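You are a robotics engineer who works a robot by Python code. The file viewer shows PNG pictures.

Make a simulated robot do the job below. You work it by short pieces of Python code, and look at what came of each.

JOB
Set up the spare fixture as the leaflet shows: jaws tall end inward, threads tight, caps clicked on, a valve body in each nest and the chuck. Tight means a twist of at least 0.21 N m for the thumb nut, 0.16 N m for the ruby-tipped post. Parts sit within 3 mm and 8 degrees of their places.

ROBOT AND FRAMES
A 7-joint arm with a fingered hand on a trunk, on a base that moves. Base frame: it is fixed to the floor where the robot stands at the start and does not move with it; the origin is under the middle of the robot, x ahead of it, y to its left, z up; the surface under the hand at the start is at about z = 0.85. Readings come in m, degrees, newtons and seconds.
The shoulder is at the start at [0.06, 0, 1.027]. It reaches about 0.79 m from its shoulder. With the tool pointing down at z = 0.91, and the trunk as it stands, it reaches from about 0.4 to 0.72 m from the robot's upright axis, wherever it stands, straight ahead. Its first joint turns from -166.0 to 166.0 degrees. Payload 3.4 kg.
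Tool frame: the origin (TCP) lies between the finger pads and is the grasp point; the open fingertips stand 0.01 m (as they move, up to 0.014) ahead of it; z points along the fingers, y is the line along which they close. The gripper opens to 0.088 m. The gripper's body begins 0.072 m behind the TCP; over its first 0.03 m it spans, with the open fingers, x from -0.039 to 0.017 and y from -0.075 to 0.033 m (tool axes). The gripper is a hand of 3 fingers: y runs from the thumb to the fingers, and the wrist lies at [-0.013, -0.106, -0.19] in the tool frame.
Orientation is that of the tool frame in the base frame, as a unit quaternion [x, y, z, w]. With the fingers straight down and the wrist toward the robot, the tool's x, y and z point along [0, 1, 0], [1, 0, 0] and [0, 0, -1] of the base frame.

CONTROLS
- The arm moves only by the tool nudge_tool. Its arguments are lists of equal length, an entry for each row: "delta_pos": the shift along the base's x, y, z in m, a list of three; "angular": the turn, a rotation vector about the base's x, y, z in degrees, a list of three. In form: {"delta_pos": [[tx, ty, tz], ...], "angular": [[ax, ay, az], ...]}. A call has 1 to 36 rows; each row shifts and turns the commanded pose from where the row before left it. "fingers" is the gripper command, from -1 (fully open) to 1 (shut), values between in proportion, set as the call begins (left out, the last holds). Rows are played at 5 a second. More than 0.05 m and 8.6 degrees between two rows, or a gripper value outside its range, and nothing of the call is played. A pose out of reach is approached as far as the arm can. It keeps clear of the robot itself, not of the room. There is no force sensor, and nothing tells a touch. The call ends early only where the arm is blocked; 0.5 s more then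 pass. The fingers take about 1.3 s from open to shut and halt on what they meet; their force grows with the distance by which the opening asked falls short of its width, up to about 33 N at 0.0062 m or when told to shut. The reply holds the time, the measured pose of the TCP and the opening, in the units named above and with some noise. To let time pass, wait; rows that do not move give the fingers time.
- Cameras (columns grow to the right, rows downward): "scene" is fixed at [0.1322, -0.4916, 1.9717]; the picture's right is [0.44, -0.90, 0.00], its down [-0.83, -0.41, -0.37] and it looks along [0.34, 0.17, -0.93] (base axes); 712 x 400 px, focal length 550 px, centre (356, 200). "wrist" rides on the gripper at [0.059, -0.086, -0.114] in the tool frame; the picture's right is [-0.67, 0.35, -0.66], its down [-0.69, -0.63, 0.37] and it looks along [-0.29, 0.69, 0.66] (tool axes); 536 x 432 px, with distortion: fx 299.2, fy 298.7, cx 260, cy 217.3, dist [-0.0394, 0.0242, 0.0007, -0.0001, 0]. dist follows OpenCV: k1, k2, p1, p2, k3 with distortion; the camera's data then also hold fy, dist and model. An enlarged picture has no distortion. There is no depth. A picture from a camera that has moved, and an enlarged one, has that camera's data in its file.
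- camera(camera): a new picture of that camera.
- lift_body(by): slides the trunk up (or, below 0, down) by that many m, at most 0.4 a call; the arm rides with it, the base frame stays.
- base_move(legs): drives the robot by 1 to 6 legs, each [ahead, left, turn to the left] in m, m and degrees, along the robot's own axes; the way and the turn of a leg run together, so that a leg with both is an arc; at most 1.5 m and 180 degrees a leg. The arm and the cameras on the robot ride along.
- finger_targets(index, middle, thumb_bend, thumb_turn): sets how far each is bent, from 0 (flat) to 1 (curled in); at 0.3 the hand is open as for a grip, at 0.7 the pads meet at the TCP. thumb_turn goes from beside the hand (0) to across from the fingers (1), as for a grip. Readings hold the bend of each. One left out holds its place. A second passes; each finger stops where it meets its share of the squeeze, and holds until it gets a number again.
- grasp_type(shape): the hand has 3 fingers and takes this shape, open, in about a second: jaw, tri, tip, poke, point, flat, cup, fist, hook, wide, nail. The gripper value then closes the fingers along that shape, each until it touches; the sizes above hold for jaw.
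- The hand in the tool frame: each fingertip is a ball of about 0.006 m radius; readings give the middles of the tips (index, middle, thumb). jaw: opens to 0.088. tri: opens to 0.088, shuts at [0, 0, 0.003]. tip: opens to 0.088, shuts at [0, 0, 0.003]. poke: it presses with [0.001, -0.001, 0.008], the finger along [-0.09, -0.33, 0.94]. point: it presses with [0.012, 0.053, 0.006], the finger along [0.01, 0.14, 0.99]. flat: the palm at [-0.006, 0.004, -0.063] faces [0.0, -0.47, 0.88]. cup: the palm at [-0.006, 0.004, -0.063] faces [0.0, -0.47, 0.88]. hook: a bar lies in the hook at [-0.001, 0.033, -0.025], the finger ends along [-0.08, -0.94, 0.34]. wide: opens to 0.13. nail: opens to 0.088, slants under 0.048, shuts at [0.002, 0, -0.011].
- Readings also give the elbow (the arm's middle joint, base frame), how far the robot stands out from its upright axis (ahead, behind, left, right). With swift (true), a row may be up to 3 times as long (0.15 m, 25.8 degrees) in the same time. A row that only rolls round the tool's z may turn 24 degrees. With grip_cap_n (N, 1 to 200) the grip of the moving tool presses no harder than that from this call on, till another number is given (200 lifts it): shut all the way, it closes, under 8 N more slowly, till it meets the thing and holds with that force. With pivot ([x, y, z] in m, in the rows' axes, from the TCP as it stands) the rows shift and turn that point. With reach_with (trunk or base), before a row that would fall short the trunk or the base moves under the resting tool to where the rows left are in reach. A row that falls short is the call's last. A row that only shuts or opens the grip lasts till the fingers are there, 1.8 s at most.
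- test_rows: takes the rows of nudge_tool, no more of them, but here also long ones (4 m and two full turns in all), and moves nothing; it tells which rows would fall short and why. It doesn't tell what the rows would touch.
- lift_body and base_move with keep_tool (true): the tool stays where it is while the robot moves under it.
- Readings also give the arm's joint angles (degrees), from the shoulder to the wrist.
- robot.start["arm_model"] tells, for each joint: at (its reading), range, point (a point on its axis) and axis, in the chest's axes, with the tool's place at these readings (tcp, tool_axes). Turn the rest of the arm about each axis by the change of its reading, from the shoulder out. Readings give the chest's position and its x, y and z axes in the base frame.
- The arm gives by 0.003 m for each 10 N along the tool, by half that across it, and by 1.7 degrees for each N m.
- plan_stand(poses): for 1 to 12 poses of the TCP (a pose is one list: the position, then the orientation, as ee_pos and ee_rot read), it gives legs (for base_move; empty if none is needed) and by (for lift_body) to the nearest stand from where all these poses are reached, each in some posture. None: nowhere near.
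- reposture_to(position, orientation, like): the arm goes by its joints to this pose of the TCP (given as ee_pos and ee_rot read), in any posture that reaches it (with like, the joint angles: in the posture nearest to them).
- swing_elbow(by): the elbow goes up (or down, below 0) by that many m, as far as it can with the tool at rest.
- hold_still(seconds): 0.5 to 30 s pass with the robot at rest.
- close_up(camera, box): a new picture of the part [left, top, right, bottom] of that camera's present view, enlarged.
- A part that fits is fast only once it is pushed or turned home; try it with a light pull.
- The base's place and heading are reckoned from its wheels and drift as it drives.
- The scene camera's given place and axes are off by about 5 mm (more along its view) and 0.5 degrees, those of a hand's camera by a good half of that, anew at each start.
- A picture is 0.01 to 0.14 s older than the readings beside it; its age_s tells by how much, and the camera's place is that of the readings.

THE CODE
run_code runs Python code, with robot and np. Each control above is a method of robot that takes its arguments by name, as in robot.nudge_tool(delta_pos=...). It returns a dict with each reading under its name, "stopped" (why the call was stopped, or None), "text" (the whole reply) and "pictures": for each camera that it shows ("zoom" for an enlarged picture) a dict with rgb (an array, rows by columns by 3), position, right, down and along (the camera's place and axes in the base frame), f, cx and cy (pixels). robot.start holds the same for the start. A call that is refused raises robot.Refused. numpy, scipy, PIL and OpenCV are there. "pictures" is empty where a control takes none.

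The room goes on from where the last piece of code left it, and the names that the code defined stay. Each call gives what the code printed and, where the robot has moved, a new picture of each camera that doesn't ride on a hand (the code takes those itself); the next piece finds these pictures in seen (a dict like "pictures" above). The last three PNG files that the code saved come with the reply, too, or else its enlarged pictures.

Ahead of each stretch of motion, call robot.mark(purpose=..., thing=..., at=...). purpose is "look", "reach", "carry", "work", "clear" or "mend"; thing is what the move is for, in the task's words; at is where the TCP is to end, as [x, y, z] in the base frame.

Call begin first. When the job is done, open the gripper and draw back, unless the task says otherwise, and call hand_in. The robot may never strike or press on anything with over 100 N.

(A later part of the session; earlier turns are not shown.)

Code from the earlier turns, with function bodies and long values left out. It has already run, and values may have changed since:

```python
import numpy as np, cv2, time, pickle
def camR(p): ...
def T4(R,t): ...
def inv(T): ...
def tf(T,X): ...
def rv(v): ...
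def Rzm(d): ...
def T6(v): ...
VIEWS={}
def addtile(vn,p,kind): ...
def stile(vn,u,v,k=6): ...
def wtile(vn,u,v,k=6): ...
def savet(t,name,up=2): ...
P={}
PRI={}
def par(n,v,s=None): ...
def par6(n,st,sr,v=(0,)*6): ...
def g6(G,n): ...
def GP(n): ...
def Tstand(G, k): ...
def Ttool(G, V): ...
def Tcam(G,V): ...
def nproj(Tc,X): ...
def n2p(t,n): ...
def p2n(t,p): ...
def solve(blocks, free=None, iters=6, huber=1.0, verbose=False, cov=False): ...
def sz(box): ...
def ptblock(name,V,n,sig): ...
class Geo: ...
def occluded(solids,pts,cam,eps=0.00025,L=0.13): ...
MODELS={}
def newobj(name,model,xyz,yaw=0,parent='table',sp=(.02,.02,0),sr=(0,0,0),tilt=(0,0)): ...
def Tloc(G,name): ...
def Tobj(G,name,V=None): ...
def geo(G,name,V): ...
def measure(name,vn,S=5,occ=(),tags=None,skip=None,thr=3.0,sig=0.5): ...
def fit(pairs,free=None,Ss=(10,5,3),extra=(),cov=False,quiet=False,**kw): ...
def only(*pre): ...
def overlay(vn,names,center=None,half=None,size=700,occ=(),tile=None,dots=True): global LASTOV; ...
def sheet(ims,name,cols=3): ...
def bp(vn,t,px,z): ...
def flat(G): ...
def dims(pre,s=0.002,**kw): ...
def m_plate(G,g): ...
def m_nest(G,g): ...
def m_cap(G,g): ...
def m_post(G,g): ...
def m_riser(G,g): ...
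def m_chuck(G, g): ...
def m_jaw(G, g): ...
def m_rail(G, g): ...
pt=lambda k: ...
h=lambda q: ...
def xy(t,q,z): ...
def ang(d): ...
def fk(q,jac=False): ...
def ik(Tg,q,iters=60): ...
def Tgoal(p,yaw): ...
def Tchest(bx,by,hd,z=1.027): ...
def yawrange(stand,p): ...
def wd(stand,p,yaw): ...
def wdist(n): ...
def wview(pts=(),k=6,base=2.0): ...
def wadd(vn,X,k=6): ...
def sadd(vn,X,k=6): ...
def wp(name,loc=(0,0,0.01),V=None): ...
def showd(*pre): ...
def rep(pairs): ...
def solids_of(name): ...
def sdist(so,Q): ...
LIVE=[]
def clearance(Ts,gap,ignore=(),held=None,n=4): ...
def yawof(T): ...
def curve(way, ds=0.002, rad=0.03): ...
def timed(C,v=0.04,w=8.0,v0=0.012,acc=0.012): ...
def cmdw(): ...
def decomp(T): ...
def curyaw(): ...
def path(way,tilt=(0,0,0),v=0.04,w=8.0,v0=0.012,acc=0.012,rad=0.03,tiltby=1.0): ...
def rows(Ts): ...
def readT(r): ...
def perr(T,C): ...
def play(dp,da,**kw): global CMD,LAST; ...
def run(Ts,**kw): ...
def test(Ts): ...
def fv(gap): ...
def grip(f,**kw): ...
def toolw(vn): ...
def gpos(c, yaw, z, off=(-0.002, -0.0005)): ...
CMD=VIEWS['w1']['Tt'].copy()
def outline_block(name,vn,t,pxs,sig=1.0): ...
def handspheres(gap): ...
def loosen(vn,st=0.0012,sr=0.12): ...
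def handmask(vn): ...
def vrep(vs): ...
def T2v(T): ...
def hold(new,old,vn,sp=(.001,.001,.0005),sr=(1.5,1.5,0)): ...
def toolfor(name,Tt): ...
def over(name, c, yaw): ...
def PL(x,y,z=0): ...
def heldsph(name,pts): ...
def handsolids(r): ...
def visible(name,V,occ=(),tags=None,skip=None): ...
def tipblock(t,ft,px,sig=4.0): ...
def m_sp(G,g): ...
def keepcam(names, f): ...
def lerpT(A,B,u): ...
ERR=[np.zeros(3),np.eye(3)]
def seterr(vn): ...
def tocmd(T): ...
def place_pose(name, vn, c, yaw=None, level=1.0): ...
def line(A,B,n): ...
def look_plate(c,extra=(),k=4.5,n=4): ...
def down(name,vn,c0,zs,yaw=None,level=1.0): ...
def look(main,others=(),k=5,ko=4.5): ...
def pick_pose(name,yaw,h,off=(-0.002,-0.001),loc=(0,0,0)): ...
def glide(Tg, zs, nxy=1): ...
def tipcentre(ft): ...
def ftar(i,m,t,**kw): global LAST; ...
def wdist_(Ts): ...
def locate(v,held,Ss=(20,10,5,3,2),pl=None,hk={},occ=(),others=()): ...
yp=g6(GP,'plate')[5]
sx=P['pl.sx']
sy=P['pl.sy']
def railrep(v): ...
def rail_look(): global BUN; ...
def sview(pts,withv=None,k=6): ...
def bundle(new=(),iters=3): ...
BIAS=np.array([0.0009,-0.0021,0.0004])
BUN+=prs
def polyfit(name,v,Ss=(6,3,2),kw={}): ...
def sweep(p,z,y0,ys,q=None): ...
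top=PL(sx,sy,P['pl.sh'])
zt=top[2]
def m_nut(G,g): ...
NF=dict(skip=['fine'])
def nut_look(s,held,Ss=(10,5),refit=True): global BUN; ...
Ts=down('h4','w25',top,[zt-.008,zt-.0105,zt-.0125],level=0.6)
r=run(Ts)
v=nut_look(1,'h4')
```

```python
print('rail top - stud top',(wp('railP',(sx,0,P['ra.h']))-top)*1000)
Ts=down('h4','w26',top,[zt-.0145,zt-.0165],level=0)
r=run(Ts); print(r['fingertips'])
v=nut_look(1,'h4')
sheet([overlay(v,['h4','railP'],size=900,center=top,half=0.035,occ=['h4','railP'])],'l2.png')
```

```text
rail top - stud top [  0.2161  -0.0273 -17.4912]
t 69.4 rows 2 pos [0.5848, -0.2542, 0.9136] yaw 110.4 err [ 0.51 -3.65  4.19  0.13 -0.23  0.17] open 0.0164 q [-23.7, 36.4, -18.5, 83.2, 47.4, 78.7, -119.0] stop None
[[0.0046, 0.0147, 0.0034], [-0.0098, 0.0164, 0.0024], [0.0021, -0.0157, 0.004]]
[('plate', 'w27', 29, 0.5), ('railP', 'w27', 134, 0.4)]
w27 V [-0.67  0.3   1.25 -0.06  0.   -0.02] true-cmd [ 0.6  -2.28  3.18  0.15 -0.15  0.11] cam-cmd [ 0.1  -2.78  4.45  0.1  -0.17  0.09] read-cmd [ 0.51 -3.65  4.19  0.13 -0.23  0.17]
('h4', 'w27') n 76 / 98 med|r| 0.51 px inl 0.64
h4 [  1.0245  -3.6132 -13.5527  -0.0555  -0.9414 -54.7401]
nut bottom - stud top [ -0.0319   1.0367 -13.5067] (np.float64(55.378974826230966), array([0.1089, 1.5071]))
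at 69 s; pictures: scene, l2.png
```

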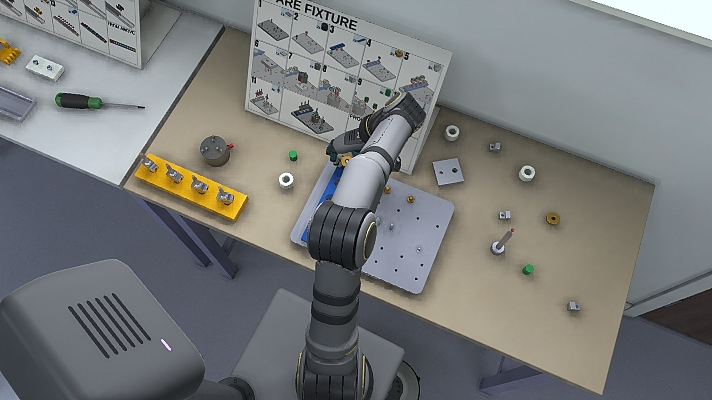

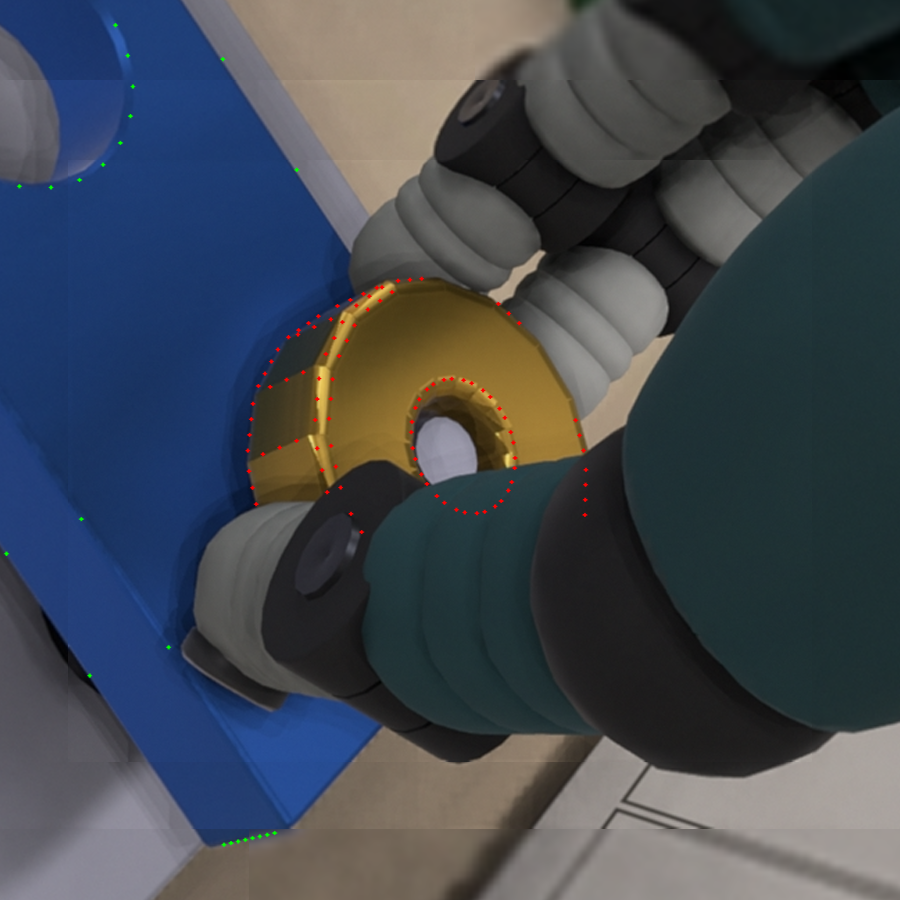

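```python
def turn_rows(A,dth,dz0=0.0,pitch=0.00125,step=8.4,de=(0,0),T0=None,ramp=True):
    C=cmdw() if T0 is None else T0; pt=C[:3,3]+ERR[0]*[1,1,0]; A=np.r_[A[:2],0]
    n=int(np.ceil((abs(dth)+(step*0.8 if ramp else 0))/step)); st=np.ones(n)
    if ramp and n>2: st[0]=st[-1]=0.6
    u=np.cumsum(st)/st.sum(); out=[]
    for i,x in enumerate(u):
        R=Rzm(dth*x); p=A+R@(pt-A)-ERR[0]*[1,1,0]-np.r_[de,0]*x; p[2]+=dz0*min(1,(i+1)/2)+pitch*dth*x/360
        out.append(T4(R@C[:3,:3],p))
    return out
robot.mark(purpose='work',thing='first thumb nut',at=list(map(float,top+[0,0,0])))
Ts=turn_rows(top,-105,dz0=0.0022); test(Ts)
r=run(Ts); print(r['fingertips'],r['elbow'])
# the nut on the stud, as a thing of the plate
newobj('nutF','nutp',[sx,sy,P['pl.h']+P['pl.sh']-0.012],53.7-yp,'plate',sp=(.0002,.0002,.004),sr=(.3,.3,10))
def nut_on(s,name,dyaw=0,dz=0):
    global BUN
    v=look(PL(s*sx,sy,.040),[PL(s*.044,sy,.027),PL(.045,.03),PL(s*.1,.14),PL(s*.1,.05),PL(s*.078,0)],k=5,ko=4)
    prs=[('plate',v,dict(skip=['foot'],occ=[name,'railP','spF','spN'])),('railP',v,dict(occ=[name,'plate']))]
    fit(prs,only('V'+v),Ss=(15,8,4,2),quiet=True); rep(prs); vrep([v]); seterr(v); BUN+=prs
    P[name+'.5']+=dyaw; P[name+'.2']+=dz; PRI[name+'.5']=(P[name+'.5'],10); PRI[name+'.2']=(P[name+'.2'],.004)
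    fit([(name,v,NF)],only(name+'.2'),Ss=(15,8),quiet=True); polyfit(name,v,Ss=(5,3))
    print(name,'gap to rail mm %.2f'%((wp(name,(0,0,0))[2]-wp('railP',(0,0,P['ra.h']))[2])*1000),'yaw %.1f'%P[name+'.5'],'hand yaw %.2f'%yawof(toolw(v)),'nut in tool',tf(inv(toolw(v)),wp(name,(0,0,0)))*1000)
    return v
v=nut_on(1,'nutF',-105,-0.0004)
sheet([overlay(v,['nutF','railP'],size=900,center=top,half=0.035,occ=['nutF','railP'])],'l2.png')
```

```text
14 rows: every row is in reach
fingertips at the last pose, as now bent (base frame): [[0.602, -0.242, 0.908], [0.604, -0.256, 0.908], [0.571, -0.248, 0.908]]
t 72.8 rows 14 pos [0.5862, -0.2475, 0.9123] yaw 5.1 err [-0.63 -0.88  1.05 -0.01  0.02 -0.12] open 0.0184 q [-84.7, 22.5, -64.6, 119.2, 28.2, 17.1, -0.7] stop None
[[0.0043, 0.0174, 0.004], [-0.0085, 0.019, 0.0037], [-0.0017, -0.0158, 0.0038]] [0.2208, -0.3198, 1.263]
[('plate', 'w28', 52, 0.3), ('railP', 'w28', 57, 0.31)]
w28 V [ 0.36  0.46  0.84  0.04 -0.09  0.03] true-cmd [-1.26 -1.57  0.83  0.02 -0.   -0.02] cam-cmd [-1.66 -2.    1.66  0.12 -0.03  0.01] read-cmd [-0.63 -0.88  1.05 -0.01  0.02 -0.12]
('nutF', 'w28') n 95 / 118 med|r| 0.45 px inl 0.81
nutF gap to rail mm 5.62 yaw -61.8 hand yaw 5.00 nut in tool [-4.0363  1.9921 11.3747]
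at 73 s; pictures: scene, l2.png
```

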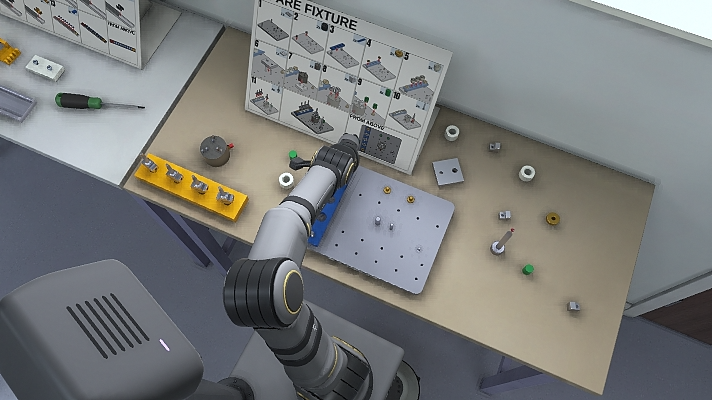

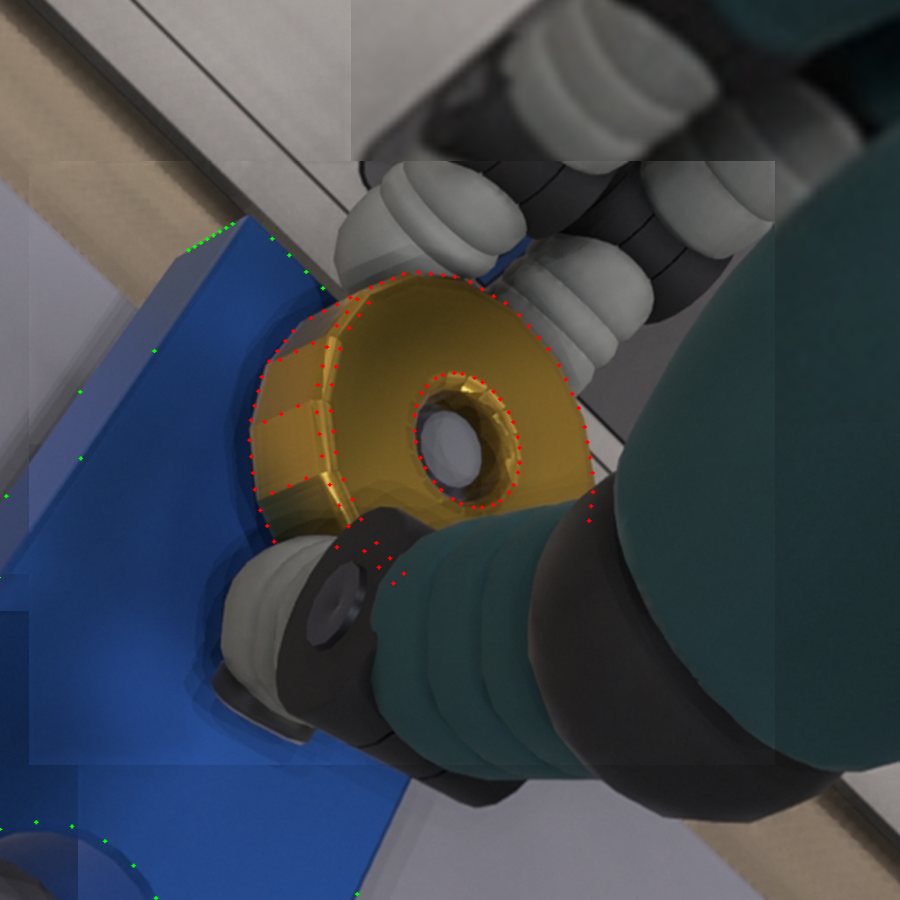

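```python
ERR[0]=np.array([0.0006,-0.0023,0])
Ts=turn_rows(top,-110); test(Ts)
r=run(Ts); print(r['fingertips'],r['elbow'])
v=nut_on(1,'nutF',-110,-0.0004)
sheet([overlay(v,['nutF','railP'],size=900,center=top,half=0.035,occ=['nutF','railP'])],'l2.png')
print(r['text'])
```

```text
14 rows: every row is in reach
fingertips at the last pose, as now bent (base frame): [[0.591, -0.27, 0.908], [0.577, -0.268, 0.907], [0.593, -0.236, 0.908]]
t 76.2 rows 14 pos [0.5928, -0.2486, 0.9121] yaw -104.4 err [ 2.92  1.72  1.23  0.06 -0.4   0.41] open 0.0171 q [-71.2, 73.8, -82.7, 67.9, 37.1, 99.1, 106.8] stop None
[[0.005, 0.0181, 0.0038], [-0.0098, 0.0184, 0.004], [-0.0002, -0.0137, 0.0031]] [0.2931, -0.204, 1.095]
[('plate', 'w29', 174, 0.38), ('railP', 'w29', 151, 0.39)]
w29 V [-1.27  0.87  0.25 -0.17  0.09 -0.02] true-cmd [ 1.97 -0.04  0.79 -0.1  -0.48  0.43] cam-cmd [ 3.4   0.49  1.09  0.09 -0.43  0.42] read-cmd [ 2.92  1.72  1.23  0.06 -0.4   0.41]
('nutF', 'w29') n 102 / 112 med|r| 0.38 px inl 0.75
nutF gap to rail mm 4.83 yaw -176.2 hand yaw -104.54 nut in tool [-3.7879  2.6811 11.7096]
time_s: 76.2
ee_pos: [0.5928, -0.2486, 0.9121]
ee_rot: [0.992, -0.125, 0.018, -0.003]
opening: 0.0171
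shape: fingers
bend: [0.59, 0.57, 0.64, 1.0]
fingertips: [[0.005, 0.0181, 0.0038], [-0.0098, 0.0184, 0.004], [-0.0002, -0.0137, 0.0031]]
joint angles: [-71.2, 73.8, -82.7, 67.9, 37.1, 99.1, 106.8]
elbow: [0.2931, -0.204, 1.095]
joints allow a turn about the tool's z of: [50.0, -120.0]
trunk travel left (down, up): [-0.5, 0.09]
robot x, y, heading: [0.1174, -0.4318, 0.2]
stands out: [0.572, 0.255, 0.335, 0.268]
chest position: [0.1191, -0.4299, 1.0273]
chest axes: [[1.0, 0.0029, -0.0005], [-0.0029, 1.0, -0.002], [0.0005, 0.002, 1.0]]
at 76 s; pictures: scene, l2.png
```

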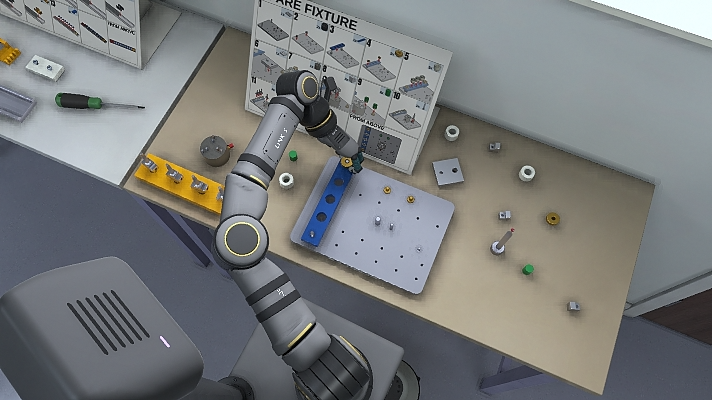

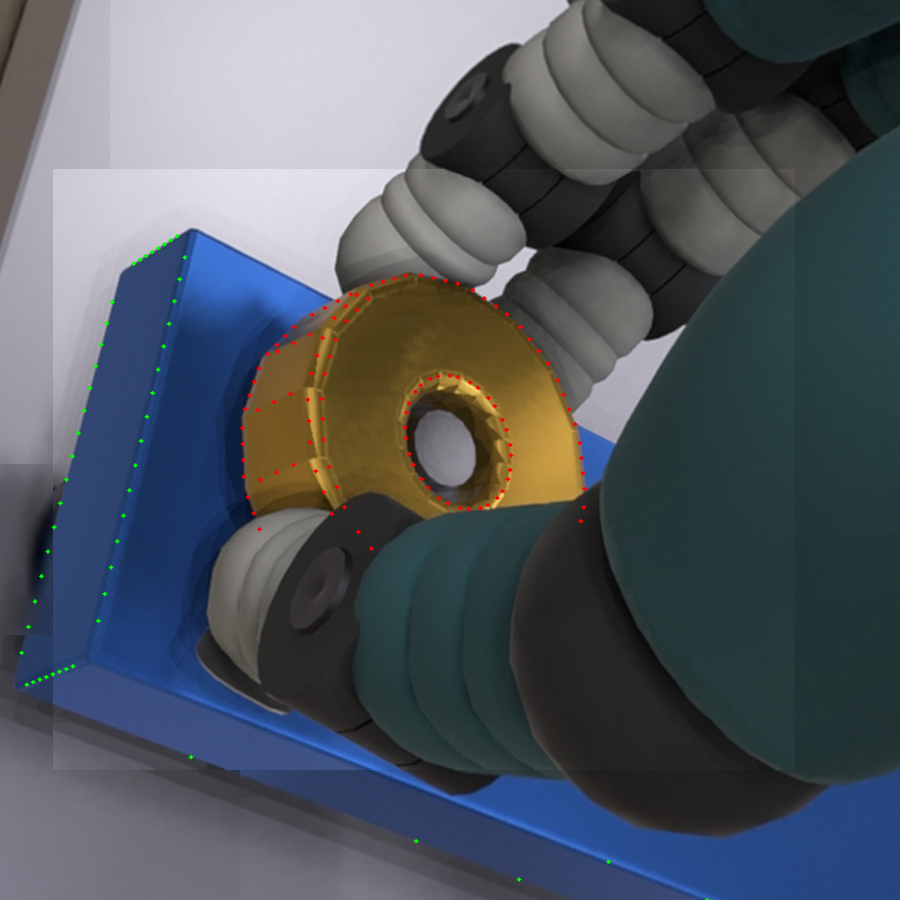

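```python
def roll_rows(p_end,y_end,step,pre=None):
    # first and last row carry the shifts; the rows between only roll about the upright tool axis
    y0=curyaw(); d=y_end-y0; sg=np.sign(d); n=int(np.ceil((abs(d)-15)/step)); p0=cmdw()[:3,3] if pre is None else np.array(pre)
    ys=[y0+sg*7.5+(d-sg*15)*i/n for i in range(n+1)]
    return [Tgoal(p0,y) for y in ys]+[Tgoal(p_end,y_end)]
def railz(): return wp('railP',(0,0,P['ra.h']))[2]
E=np.array([0.0005,-0.0013,0.0003])
A=np.r_[top[:2],railz()+0.0048+0.0130]-E
Ts=roll_rows(A,115,20,pre=A); test(Ts); print(clearance(Ts,0.044,['plate','railP','spF']))
r=run([cmdw()]+Ts,fingers=fv(0.044)); print(r['fingertips'],r['elbow'])
v=nut_on(1,'nutF')
sheet([overlay(v,['nutF','railP'],size=900,center=top,half=0.035,occ=['nutF','railP'])],'l2.png')
```

```text
13 rows: every row is in reach
fingertips at the last pose, as now bent (base frame): [[0.576, -0.238, 0.909], [0.589, -0.231, 0.909], [0.594, -0.265, 0.91]]
[('leaflet', (47.4, 6, 12)), ('table', (52.5, 0, 24)), ('nest1', (89.1, 12, 2)), ('cap1', (90.5, 12, 13))]
t 80.7 rows 14 pos [0.587, -0.2534, 0.9135] yaw 115.4 err [-0.16 -2.86  1.04 -0.3   0.19  0.2 ] open 0.044 q [-24.2, 38.1, -19.6, 80.7, 47.3, 81.5, -123.1] stop None
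[[0.0047, 0.0285, 0.0036], [-0.0097, 0.0282, 0.0025], [-0.0002, -0.0285, 0.0019]] [0.3512, -0.3665, 1.214]
[('plate', 'w30', 50, 0.8), ('railP', 'w30', 123, 0.38)]
w30 V [-0.07 -0.02  0.34 -0.09  0.05  0.07] true-cmd [ 0.16 -1.83  0.33 -0.27  0.19 -0.04] cam-cmd [ 0.09 -1.84  0.67 -0.33  0.11  0.03] read-cmd [-0.16 -2.86  1.04 -0.3   0.19  0.2 ]
('nutF', 'w30') n 133 / 164 med|r| 0.49 px inl 0.72
nutF gap to rail mm 4.67 yaw -176.1 hand yaw 114.96 nut in tool [-0.6466  0.2757 13.1545]
at 81 s; pictures: scene, l2.png
```

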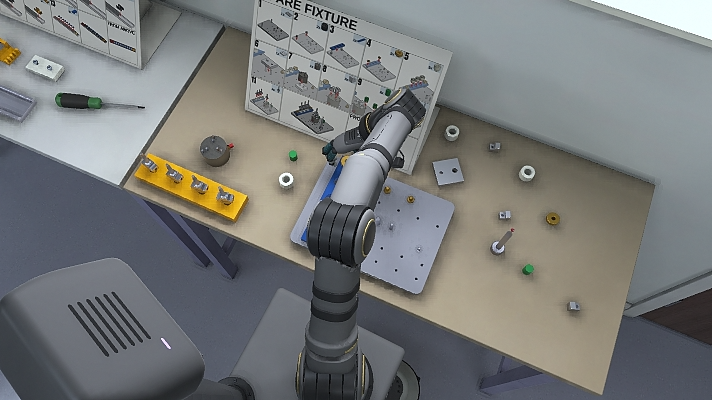

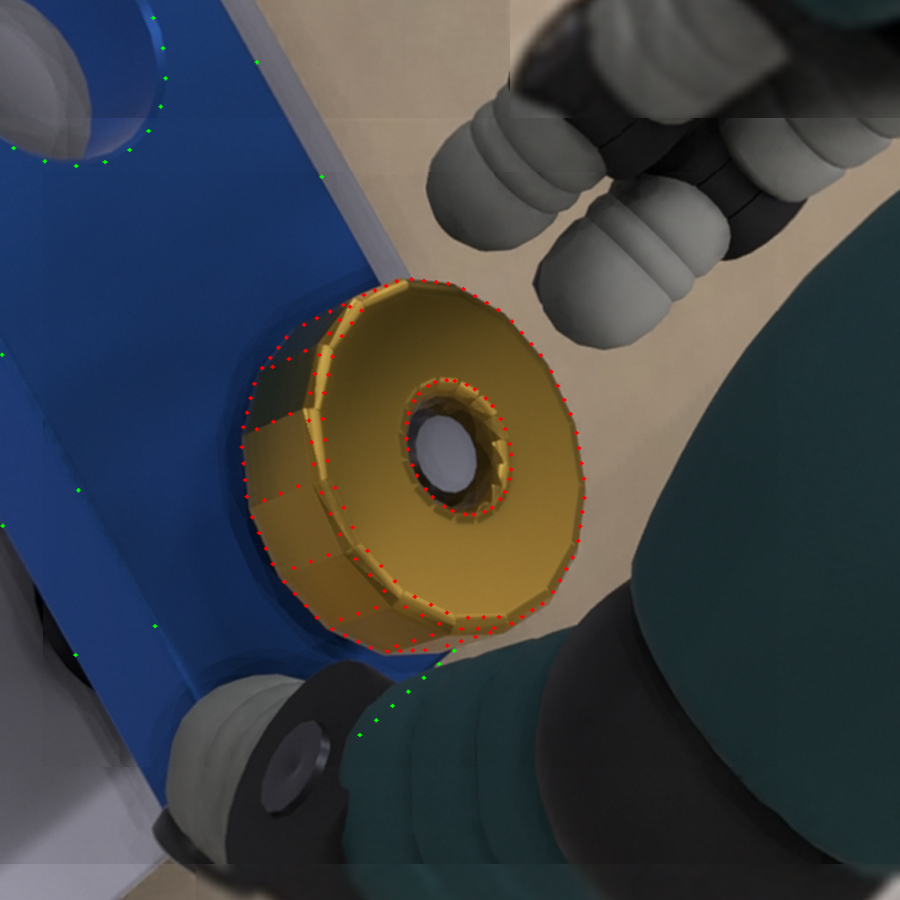

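```python
def stroke(top,gap,E,y_end,cap=14,step=16,drop=0.0008):
    A=np.r_[top[:2],railz()+gap+0.0130]-E
    Ts=roll_rows(A-[0,0,drop],y_end,step,pre=A-[0,0,drop*0.7])
    return run([cmdw()]+Ts,fingers=1,grip_cap_n=cap)
def back(top,gap,E,y_end,step=21):
    A=np.r_[top[:2],railz()+gap+0.0130]-E
    return run([cmdw()]+roll_rows(A,y_end,step,pre=A),fingers=fv(0.040))
r=stroke(top,0.0047,E,-122); print(r['fingertips'],r['elbow'])
v1=nut_on(1,'nutF',-237,-0.0008)
r=back(top,0.0039,E,128); print(r['elbow'])
v=nut_on(1,'nutF')
sheet([overlay(vv,['nutF','railP'],size=700,center=top,half=0.035,occ=['nutF','railP']) for vv in (v1,v)],'l2.png')
```

```text
t 85.9 rows 17 pos [0.5885, -0.2514, 0.9127] yaw -121.7 err [ 1.34 -0.86  1.14 -0.2  -0.18  0.11] open 0.0204 q [-61.7, 73.9, -78.8, 56.8, 39.8, 111.6, 122.7] stop None
[[0.0054, 0.0148, 0.0035], [-0.0087, 0.0156, 0.0031], [0.0006, -0.0173, 0.0011]] [0.3287, -0.2225, 1.0936]
[('plate', 'w31', 295, 0.25), ('railP', 'w31', 83, 0.3)]
w31 V [-0.69 -0.31 -0.17 -0.18  0.03  0.01] true-cmd [ 0.51 -2.2   0.79 -0.37 -0.18 -0.03] cam-cmd [ 0.94 -2.83  0.63 -0.2  -0.25 -0.03] read-cmd [ 1.34 -0.86  1.14 -0.2  -0.18  0.11]
('nutF', 'w31') n 94 / 113 med|r| 0.51 px inl 0.74
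nutF gap to rail mm 3.99 yaw -423.2 hand yaw -122.03 nut in tool [-0.4686 -0.7775 13.3986]
t 90.6 rows 15 pos [0.5884, -0.2534, 0.9124] yaw 128.3 err [ 1.24 -2.86  0.84 -0.32 -0.21  0.08] open 0.0397 q [-19.4, 42.0, -11.9, 72.5, 39.4, 87.8, -128.4] stop None
[0.3685, -0.3731, 1.1989]
[('plate', 'w32', 74, 0.91), ('railP', 'w32', 144, 0.51)]
w32 V [ 0.84 -0.04  0.16 -0.09  0.11  0.01] true-cmd [ 1.02 -2.22  0.24 -0.31 -0.08  0.16] cam-cmd [ 1.66 -1.66  0.4  -0.31 -0.23  0.16] read-cmd [ 1.24 -2.86  0.84 -0.32 -0.21  0.08]
('nutF', 'w32') n 134 / 164 med|r| 0.49 px inl 0.66
nutF gap to rail mm 3.75 yaw -408.0 hand yaw 128.16 nut in tool [-0.2384  1.0612 13.0824]
at 91 s; pictures: scene, l2.png
```

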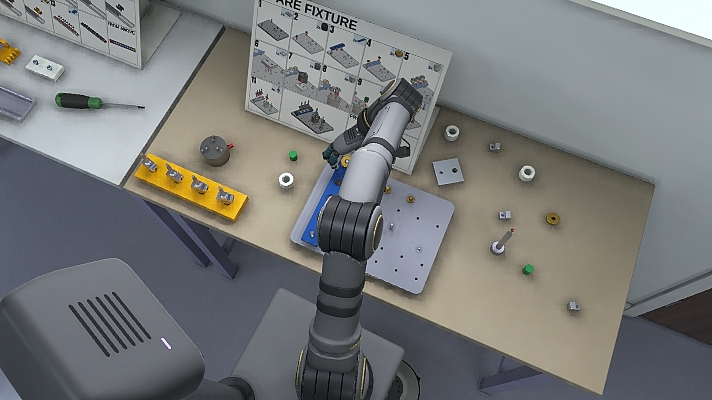

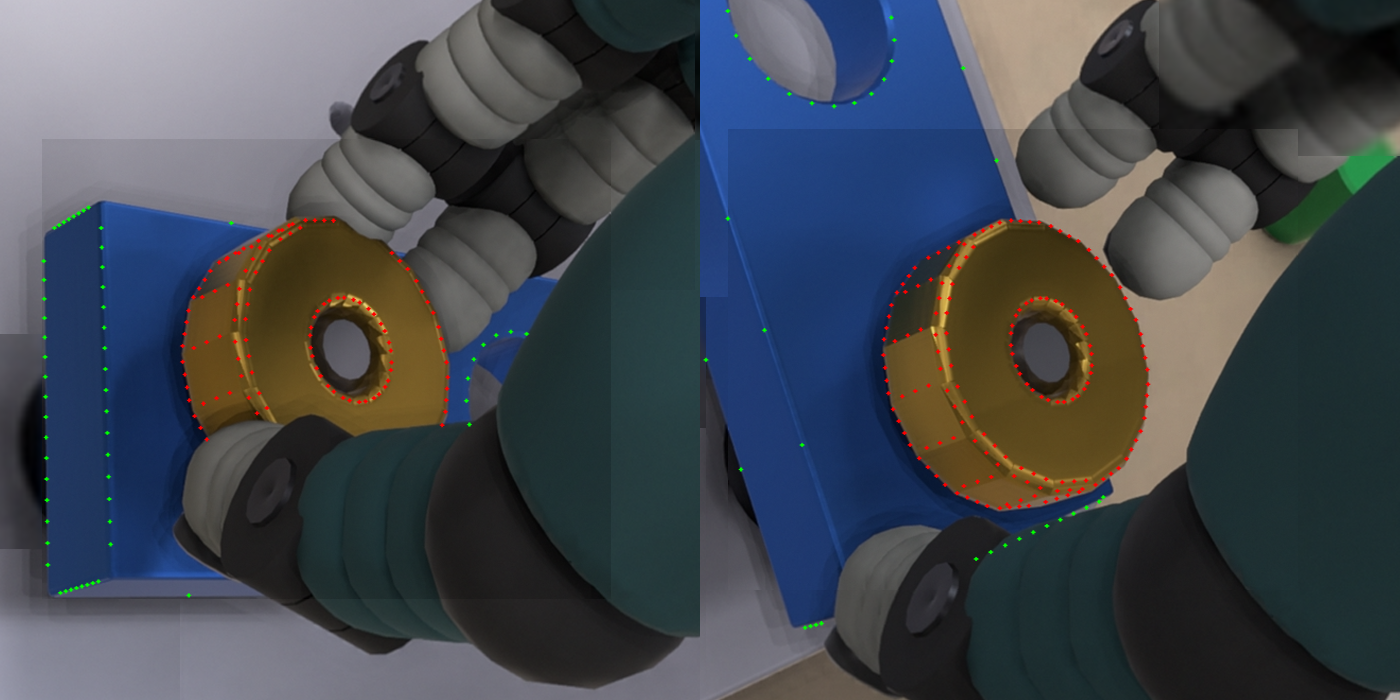

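```python
E=np.array([0.0008,-0.0019,0.0003]); gap=0.0038
ims=[]
for k in range(3):
    r=stroke(top,gap,E,-120,step=18); print(r['fingertips'])
    gap-=0.00086
    r=back(top,gap,E,128)
    v=nut_on(1,'nutF',-248,-0.00086)
    gap=float(wp('nutF',(0,0,0))[2]-railz())
    ims.append(overlay(v,['nutF','railP'],size=500,center=top,half=0.03,occ=['nutF','railP']))
sheet(ims,'l2.png')
```

```text
t 95.4 rows 16 pos [0.59, -0.2521, 0.9115] yaw -119.9 err [ 3.14 -2.16  0.84 -0.11  0.15 -0.11] open 0.0203 q [-61.7, 72.3, -75.9, 57.2, 36.9, 109.9, 122.0] stop None
[[0.0053, 0.0162, 0.0033], [-0.0097, 0.0152, 0.0026], [-0.0002, -0.0164, 0.0012]]
t 100.2 rows 15 pos [0.5892, -0.2523, 0.9123] yaw 128.5 err [ 2.34 -2.36  1.7  -0.14 -0.02  0.33] open 0.0392 q [-18.9, 42.0, -11.0, 72.6, 39.0, 87.5, -128.2] stop None
[('plate', 'w33', 75, 0.69), ('railP', 'w33', 137, 0.52)]
w33 V [-0.29  0.35  0.69 -0.06  0.08  0.05] true-cmd [ 0.6  -2.06  0.22 -0.23 -0.01  0.19] cam-cmd [ 0.59 -2.51  0.91 -0.23 -0.11  0.24] read-cmd [ 2.34 -2.36  1.7  -0.14 -0.02  0.33]
('nutF', 'w33') n 146 / 173 med|r| 0.62 px inl 0.70
nutF gap to rail mm 2.83 yaw -653.8 hand yaw 128.19 nut in tool [-0.222  -0.0559 13.0323]
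t 105.0 rows 16 pos [0.5893, -0.2517, 0.911] yaw -119.9 err [ 2.44 -1.76  1.31 -0.23 -0.29 -0.11] open 0.0188 q [-62.0, 71.7, -74.9, 57.8, 35.9, 109.1, 122.7] stop None
[[0.0056, 0.0158, 0.0035], [-0.0092, 0.0158, 0.0026], [-0.001, -0.0179, 0.0022]]
t 109.7 rows 15 pos [0.5866, -0.2517, 0.9106] yaw 128.4 err [-0.26 -1.76  0.97 -0.25 -0.06  0.22] open 0.0393 q [-16.7, 41.7, -7.3, 73.1, 36.8, 86.3, -127.3] stop None
[('plate', 'w34', 81, 0.65), ('railP', 'w34', 137, 0.49)]
w34 V [-0.9  -0.03  0.2  -0.04  0.08  0.05] true-cmd [-0.21 -2.04 -0.06 -0.28  0.07  0.15] cam-cmd [-0.93 -2.57  0.14 -0.27 -0.02  0.2 ] read-cmd [-0.26 -1.76  0.97 -0.25 -0.06  0.22]
('nutF', 'w34') n 142 / 164 med|r| 0.56 px inl 0.73
nutF gap to rail mm 1.79 yaw -903.6 hand yaw 128.15 nut in tool [-0.9441 -0.5236 12.8173]
t 114.1 rows 16 pos [0.5866, -0.2518, 0.9104] yaw -119.3 err [-0.26 -1.86  1.75 -0.12 -0.32  0.47] open 0.0185 q [-61.6, 69.1, -70.6, 58.6, 32.1, 107.2, 123.9] stop None
[[0.0047, 0.0153, 0.0045], [-0.0095, 0.0137, 0.0036], [-0.0009, -0.0185, 0.0019]]
t 118.8 rows 15 pos [0.5871, -0.2518, 0.9102] yaw 128.4 err [ 0.24 -1.86  1.61 -0.28 -0.32  0.22] open 0.0405 q [-15.5, 41.8, -5.7, 73.0, 35.9, 85.7, -127.0] stop None
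[('plate', 'w35', 77, 0.72), ('railP', 'w35', 129, 0.41)]
w35 V [ 0.21  0.62  1.41 -0.05  0.07  0.11] true-cmd [ 0.81 -2.22  0.04 -0.21 -0.16  0.12] cam-cmd [ 1.36 -2.57  1.45 -0.21 -0.24  0.23] read-cmd [ 0.24 -1.86  1.61 -0.28 -0.32  0.22]
('nutF', 'w35') n 146 / 173 med|r| 0.66 px inl 0.62
nutF gap to rail mm 1.29 yaw -1166.1 hand yaw 128.12 nut in tool [-0.2059  0.2218 12.3688]
at 119 s; pictures: scene, l2.png
```

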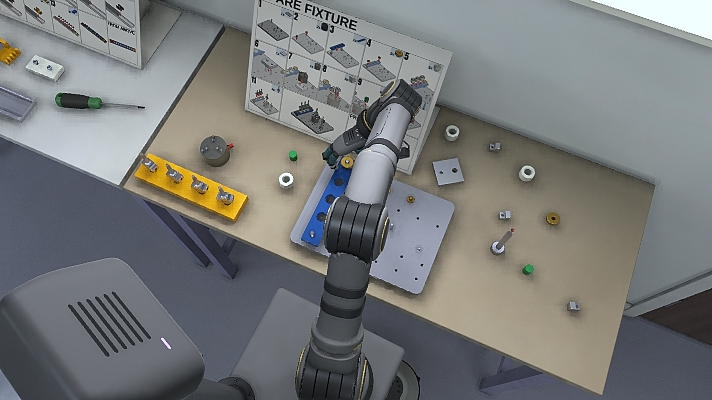

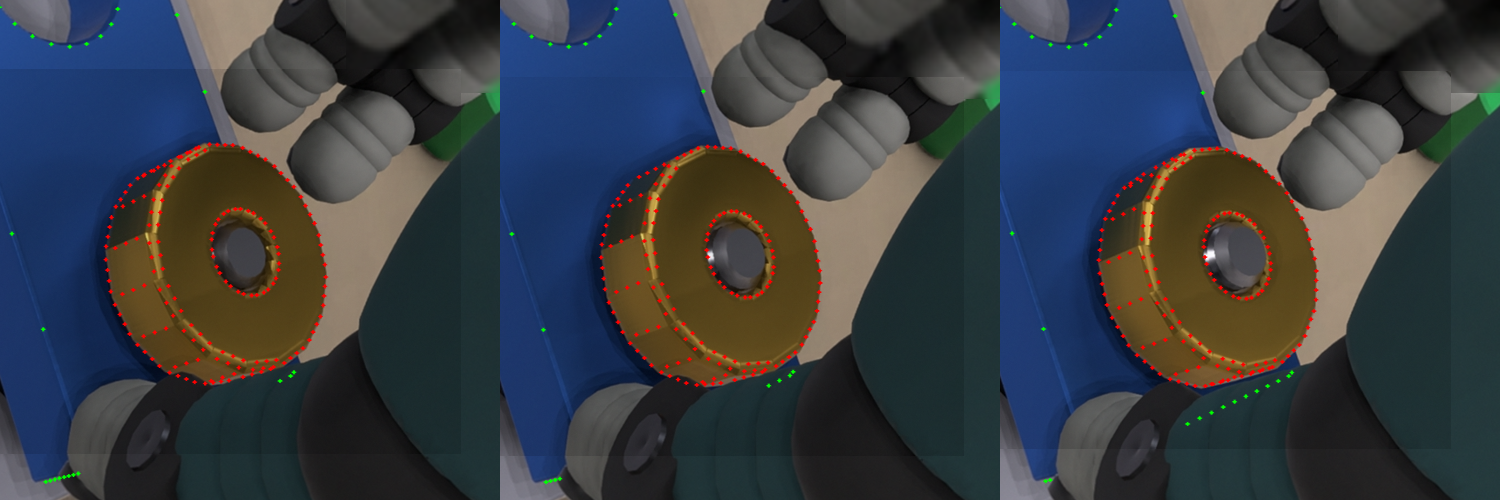

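```python
gap=0.0012
r=stroke(top,gap,E,-118,step=18,cap=16); print(r['fingertips'])
v1=nut_on(1,'nutF',-246,-0.00086)
sheet([overlay(v1,['nutF','railP'],size=800,center=top,half=0.03,occ=['nutF','railP'])],'l2.png')
```

```text
t 123.5 rows 16 pos [0.5875, -0.2516, 0.9103] yaw -117.5 err [ 0.64 -1.66  2.24  0.05 -0.13  0.25] open 0.0164 q [-62.1, 67.9, -68.7, 59.6, 29.8, 105.6, 123.0] stop None
[[0.0044, 0.0143, 0.0037], [-0.0075, 0.0143, 0.0031], [0.0004, -0.0181, 0.0017]]
[('plate', 'w36', 280, 0.27), ('railP', 'w36', 107, 0.4)]
w36 V [-0.42 -0.98  0.27 -0.14  0.03 -0.1 ] true-cmd [-0.1  -2.25  0.53 -0.14 -0.02  0.42] cam-cmd [-0.17 -3.31  0.79 -0.   -0.06  0.32] read-cmd [ 0.64 -1.66  2.24  0.05 -0.13  0.25]
('nutF', 'w36') n 105 / 117 med|r| 0.57 px inl 0.72
nutF gap to rail mm 0.68 yaw -1414.0 hand yaw -117.58 nut in tool [ 0.8602 -0.7418 12.9474]
at 124 s; pictures: scene, l2.png
```

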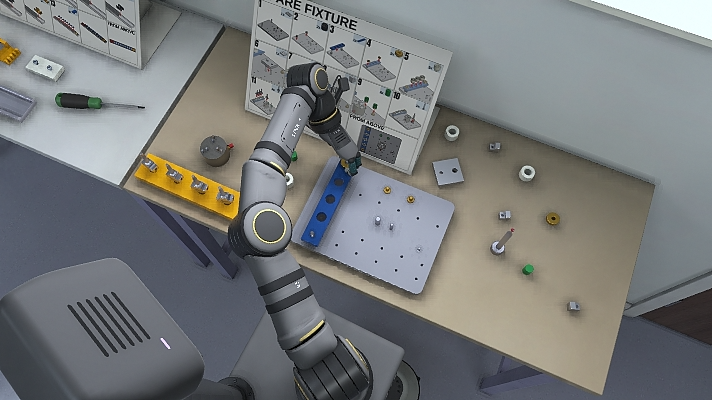

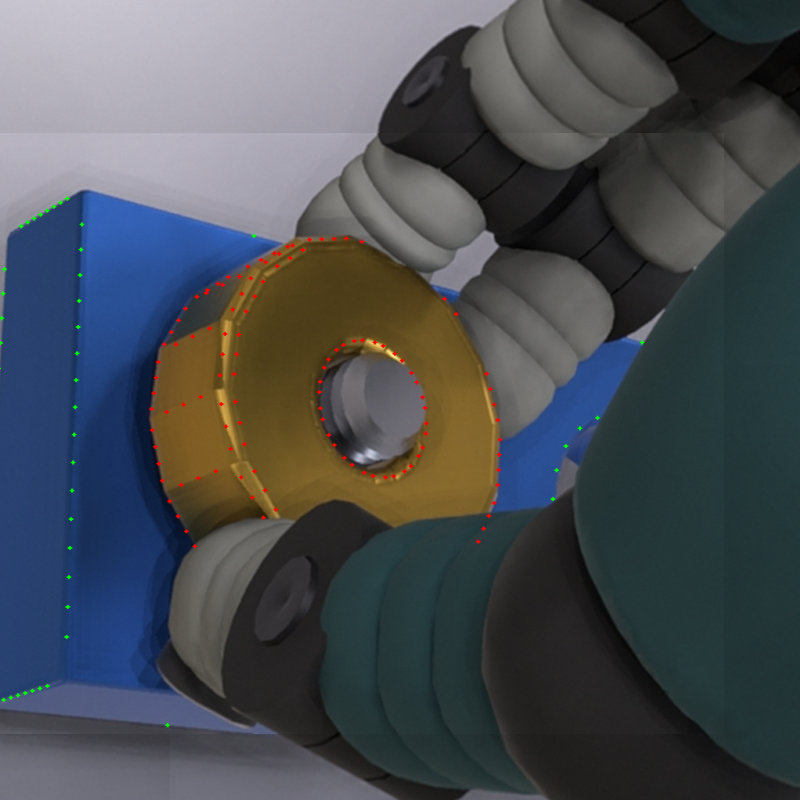

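```python
gap=0.0004
r=back(top,gap,E,128)
r=stroke(top,gap,E,0,step=15,cap=22,drop=0.0005); print(r['fingertips'])
v1=nut_on(1,'nutF',-128,-0.0005)
print('nut - hand',(P['nutF.5']-yawof(toolw(v1)))%22.5)
sheet([overlay(v1,['nutF','railP'],size=800,center=top,half=0.03,occ=['nutF','railP'])],'l2.png')
```

```text
t 128.2 rows 15 pos [0.5889, -0.2524, 0.9101] yaw 128.4 err [ 2.04 -2.46  2.04 -0.1  -0.13  0.22] open 0.0401 q [-12.9, 41.7, -1.6, 73.1, 33.6, 84.9, -125.8] stop None
t 131.9 rows 11 pos [0.5878, -0.25, 0.9093] yaw 0.7 err [ 0.94 -0.06  1.74  0.62 -0.15  0.52] open 0.0171 q [-82.0, 21.3, -59.6, 118.8, 5.8, 16.3, 24.3] stop None
[[0.0058, 0.0148, 0.0033], [-0.0082, 0.0151, 0.0039], [-0.0044, -0.0171, 0.0015]]
[('plate', 'w37', 70, 0.43), ('railP', 'w37', 51, 0.39)]
w37 V [ 0.6  -0.48 -0.65  0.01 -0.06 -0.03] true-cmd [ 1.5  -1.08  1.    0.54 -0.01  0.51] cam-cmd [ 1.99 -1.65  0.34  0.6  -0.01  0.48] read-cmd [ 0.94 -0.06  1.74  0.62 -0.15  0.52]
('nutF', 'w37') n 103 / 123 med|r| 0.55 px inl 0.76
nutF gap to rail mm 0.97 yaw -1527.9 hand yaw 0.51 nut in tool [-0.8394 -0.637  12.6271]
nut - hand 1.5885975509263517
at 132 s; pictures: scene, l2.png
```

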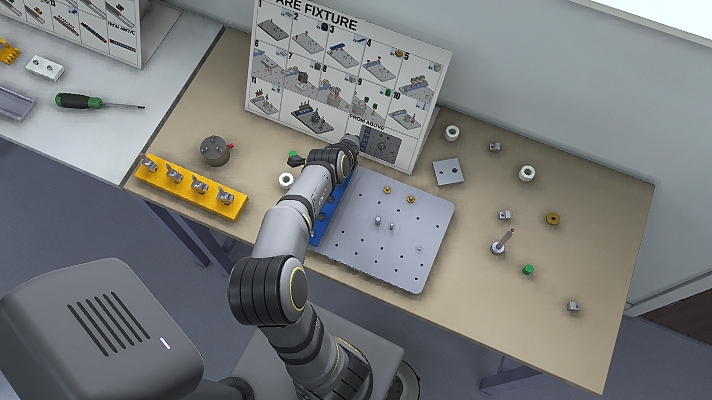

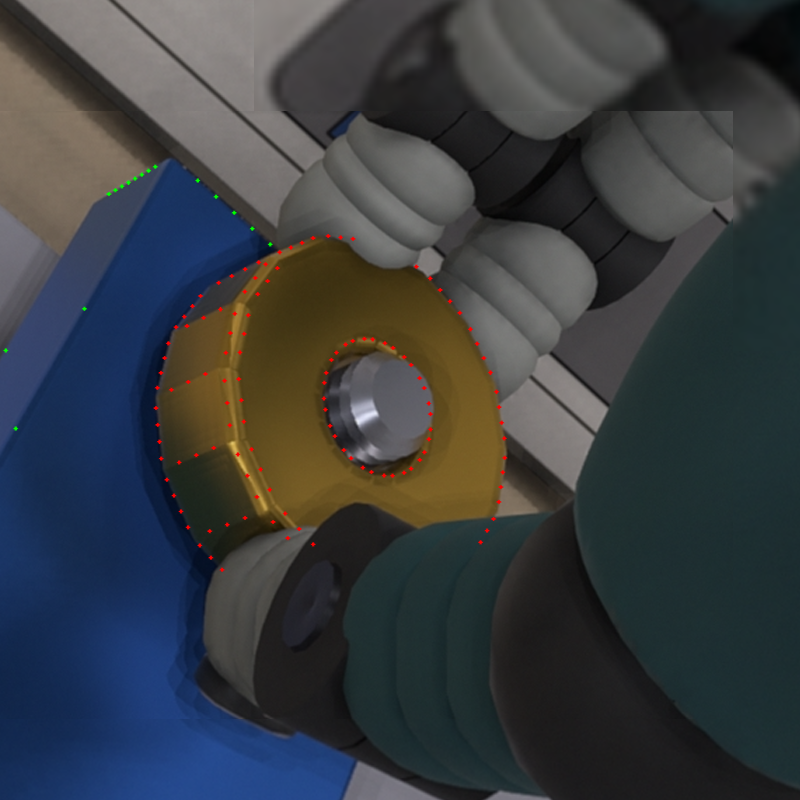

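```python
p0=cmdw()[:3,3]; y0=P['nutF.5']
r=run([cmdw()]+[Tgoal(p0,y) for y in (-5,-10,-15)],fingers=1,grip_cap_n=30); print(r['fingertips'])
v1=nut_on(1,'nutF',0,0); print('nut turned',P['nutF.5']-y0)
p0=cmdw()[:3,3]
robot.mark(purpose='clear',thing='first thumb nut',at=list(map(float,p0+[0,0,0.05])))
r=grip(fv(0.042))
v2=nut_on(1,'nutF',0,0); print('nut turned',P['nutF.5']-y0,'spring back',perr(toolw(v2),toolw(v1)))
sheet([overlay(vv,['nutF','railP'],size=700,center=top,half=0.03,occ=['nutF','railP']) for vv in (v1,v2)],'l2.png')
```

```text
t 133.3 rows 4 pos [0.5883, -0.2532, 0.9088] yaw -14.1 err [ 1.44 -3.26  1.24  0.27 -0.19  0.73] open 0.0147 q [-91.2, 31.6, -69.1, 115.7, 8.3, 24.2, 40.5] stop None
[[0.0056, 0.0142, 0.0027], [-0.0093, 0.0119, 0.0026], [-0.0045, -0.0169, 0.0027]]
[('plate', 'w38', 119, 0.31), ('railP', 'w38', 53, 0.34)]
w38 V [ 0.31 -0.44  0.59  0.06  0.   -0.03] true-cmd [ 1.15 -3.18  1.15  0.31 -0.23  0.63] cam-cmd [ 1.51 -3.59  1.74  0.3  -0.28  0.6 ] read-cmd [ 1.44 -3.26  1.24  0.27 -0.19  0.73]
('nutF', 'w38') n 103 / 141 med|r| 0.58 px inl 0.73
nutF gap to rail mm 0.99 yaw -1532.4 hand yaw -14.37 nut in tool [ 1.2657 -0.5803 12.7706]
nut turned -4.4950284380745416
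t 134.8 rows 1 pos [0.5876, -0.2521, 0.9091] yaw -14.6 err [ 0.74 -2.16  1.54 -0.08  0.26  0.16] open 0.0427 q [-91.1, 32.1, -69.0, 115.0, 8.5, 25.3, 40.9] stop None
tips [[0.0048, 0.0269, 0.0028], [-0.0106, 0.028, 0.0026], [-0.001, -0.0271, 0.0018]] bend [0.51, 0.5, 0.5, 1.0]
[('plate', 'w39', 118, 0.35), ('railP', 'w39', 47, 0.31)]
w39 V [-0.44  0.66  1.8   0.04  0.02  0.09] true-cmd [ 0.48 -1.78  1.17 -0.03  0.31  0.12] cam-cmd [-0.03 -1.18  2.97 -0.06  0.27  0.21] read-cmd [ 0.74 -2.16  1.54 -0.08  0.26  0.16]
('nutF', 'w39') n 144 / 173 med|r| 0.67 px inl 0.71
nutF gap to rail mm 1.08 yaw -1532.6 hand yaw -14.88 nut in tool [ 0.2462  0.4449 12.6873]
nut turned -4.6638945667532425 spring back [-0.6694  1.4012  0.0169 -0.35    0.5352 -0.5147]
at 135 s; pictures: scene, l2.png
```

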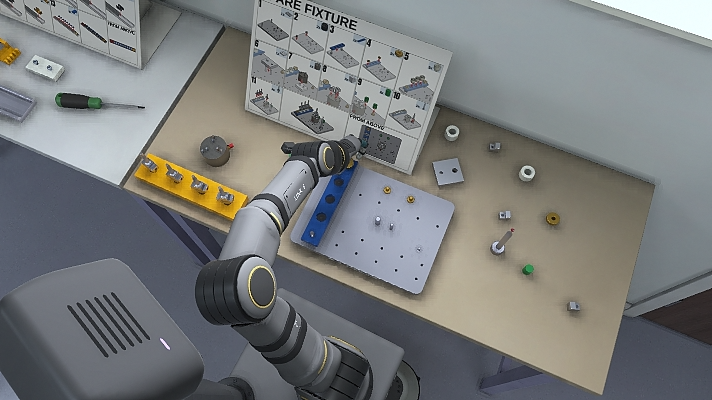

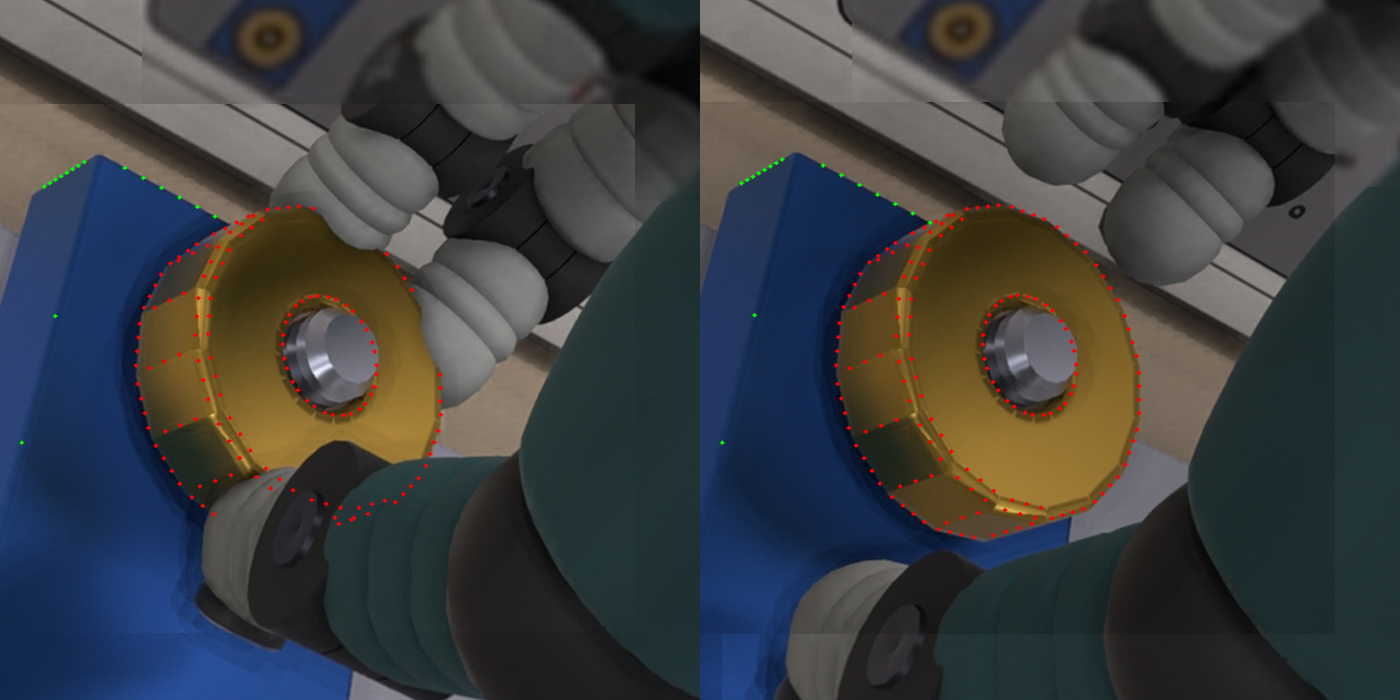

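```python
LIVE.append('nutF')
p0=cmdw()[:3,3]
g=gpos(wp('nut2'),25,P['tz']+0.013)
Ts=path([(np.r_[p0[:2],0.975],-15),([0.66,-0.48,1.02],5),(g+[0,0,0.145]-BIAS,25)],v=0.04,v0=0.009,acc=0.009,rad=0.05)
print(clearance(Ts[1:],0.042),wdist_(Ts)); test(Ts)
print(clearance([T4(Ts[-1][:3,:3],Ts[-1][:3,3]-[0,0,d]) for d in np.linspace(0,.145,10)],0.042,['nut2']))
robot.mark(purpose='reach',thing='second thumb nut',at=list(map(float,g)))
r=run(Ts)
r=robot.lift_body(by=-0.12); LAST=r; CMD[2,3]-=0.12; print(r['text']); print(perr(readT(r),CMD))
v=look(wp('nut2'),[wp('jaw2'),wp('nest3'),wp('post'),wp('jaw1')])
savet(VIEWS[v]['tiles'][0],'l1.png')
newobj('nut2p','nutp',[*wp('nut2')[:2],0],sr=(0,0,10))
prs=[('nut2',v),('jaw2',v),('nest3',v),('jaw1',v),('post',v)]
fit(prs,only('V'+v),Ss=(20,10,4,2)); vrep([v]); seterr(v); BUN+=prs
polyfit('nut2p',v); print(wp('nut2p')-wp('nut2'))
sheet([overlay(v,['nut2p'],size=500)],'l2.png')
```

```text
[('nutF', (18.5, 0, 0)), ('plate', (23.2, 0, 0)), ('railP', (28.8, 0, 24)), ('spF', (43.2, 0, 0))] 0.368
17 rows: every row is in reach
fingertips at the last pose, as now bent (base frame): [[0.709, -0.683, 1.006], [0.716, -0.696, 1.006], [0.662, -0.711, 1.007]]
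[('table', (2.8, 9, 24)), ('post', (34.8, 9, 43)), ('nest3', (47.9, 9, 6)), ('jaw2', (76.9, 9, 4))]
t 139.5 rows 17 pos [0.6871, -0.6986, 1.0095] yaw 25.5 err [ 1.47 -1.85  1.91 -0.2   0.39  0.27] open 0.0431 q [23.2, 52.8, -37.9, 42.5, 64.6, 81.0, -75.4] stop None
time_s: 141.5
ee_pos: [0.6867, -0.6985, 0.8898]
ee_rot: [0.534, 0.846, -0.003, -0.002]
opening: 0.0431
shape: jaw
bend: [0.51, 0.51, 0.5, 1.0]
fingertips: [[0.0048, 0.0269, 0.0028], [-0.0096, 0.0274, 0.0033], [-0.0003, -0.0271, 0.0017]]
joint angles: [22.9, 53.1, -39.1, 42.2, 65.6, 81.5, -75.5]
elbow: [0.3779, -0.5371, 1.0417]
trunk travel left (down, up): [-0.38, 0.21]
robot x, y, heading: [0.1174, -0.4318, 0.2]
stands out: [0.625, 0.255, 0.268, 0.382]
chest position: [0.1185, -0.4306, 0.9066]
chest axes: [[1.0, 0.0029, 0.0], [-0.0029, 1.0, 0.0], [0.0, 0.0, 1.0]]
[ 1.0712 -1.7481  2.2127 -0.1979  0.3904  0.2721]
('nut2', 'w40') n 53 / 61 med|r| 0.81 px inl 0.60
('jaw2', 'w40') n 76 / 87 med|r| 0.35 px inl 0.82
('nest3', 'w40') n 68 / 73 med|r| 0.33 px inl 0.88
('jaw1', 'w40') n 79 / 86 med|r| 0.55 px inl 0.70
('post', 'w40') none
w40 V [-0.47  0.59  0.02  0.04  0.16 -0.14] true-cmd [ 1.66 -2.1   2.01  0.03  0.56  0.28] cam-cmd [ 0.93 -1.92  2.04 -0.1   0.46  0.14] read-cmd [ 1.07 -1.75  2.21 -0.2   0.39  0.27]
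('nut2p', 'w40') n 114 / 143 med|r| 0.58 px inl 0.75
[0.0001 0.     0.    ]
at 142 s; pictures: scene, l1.png, l2.png
```

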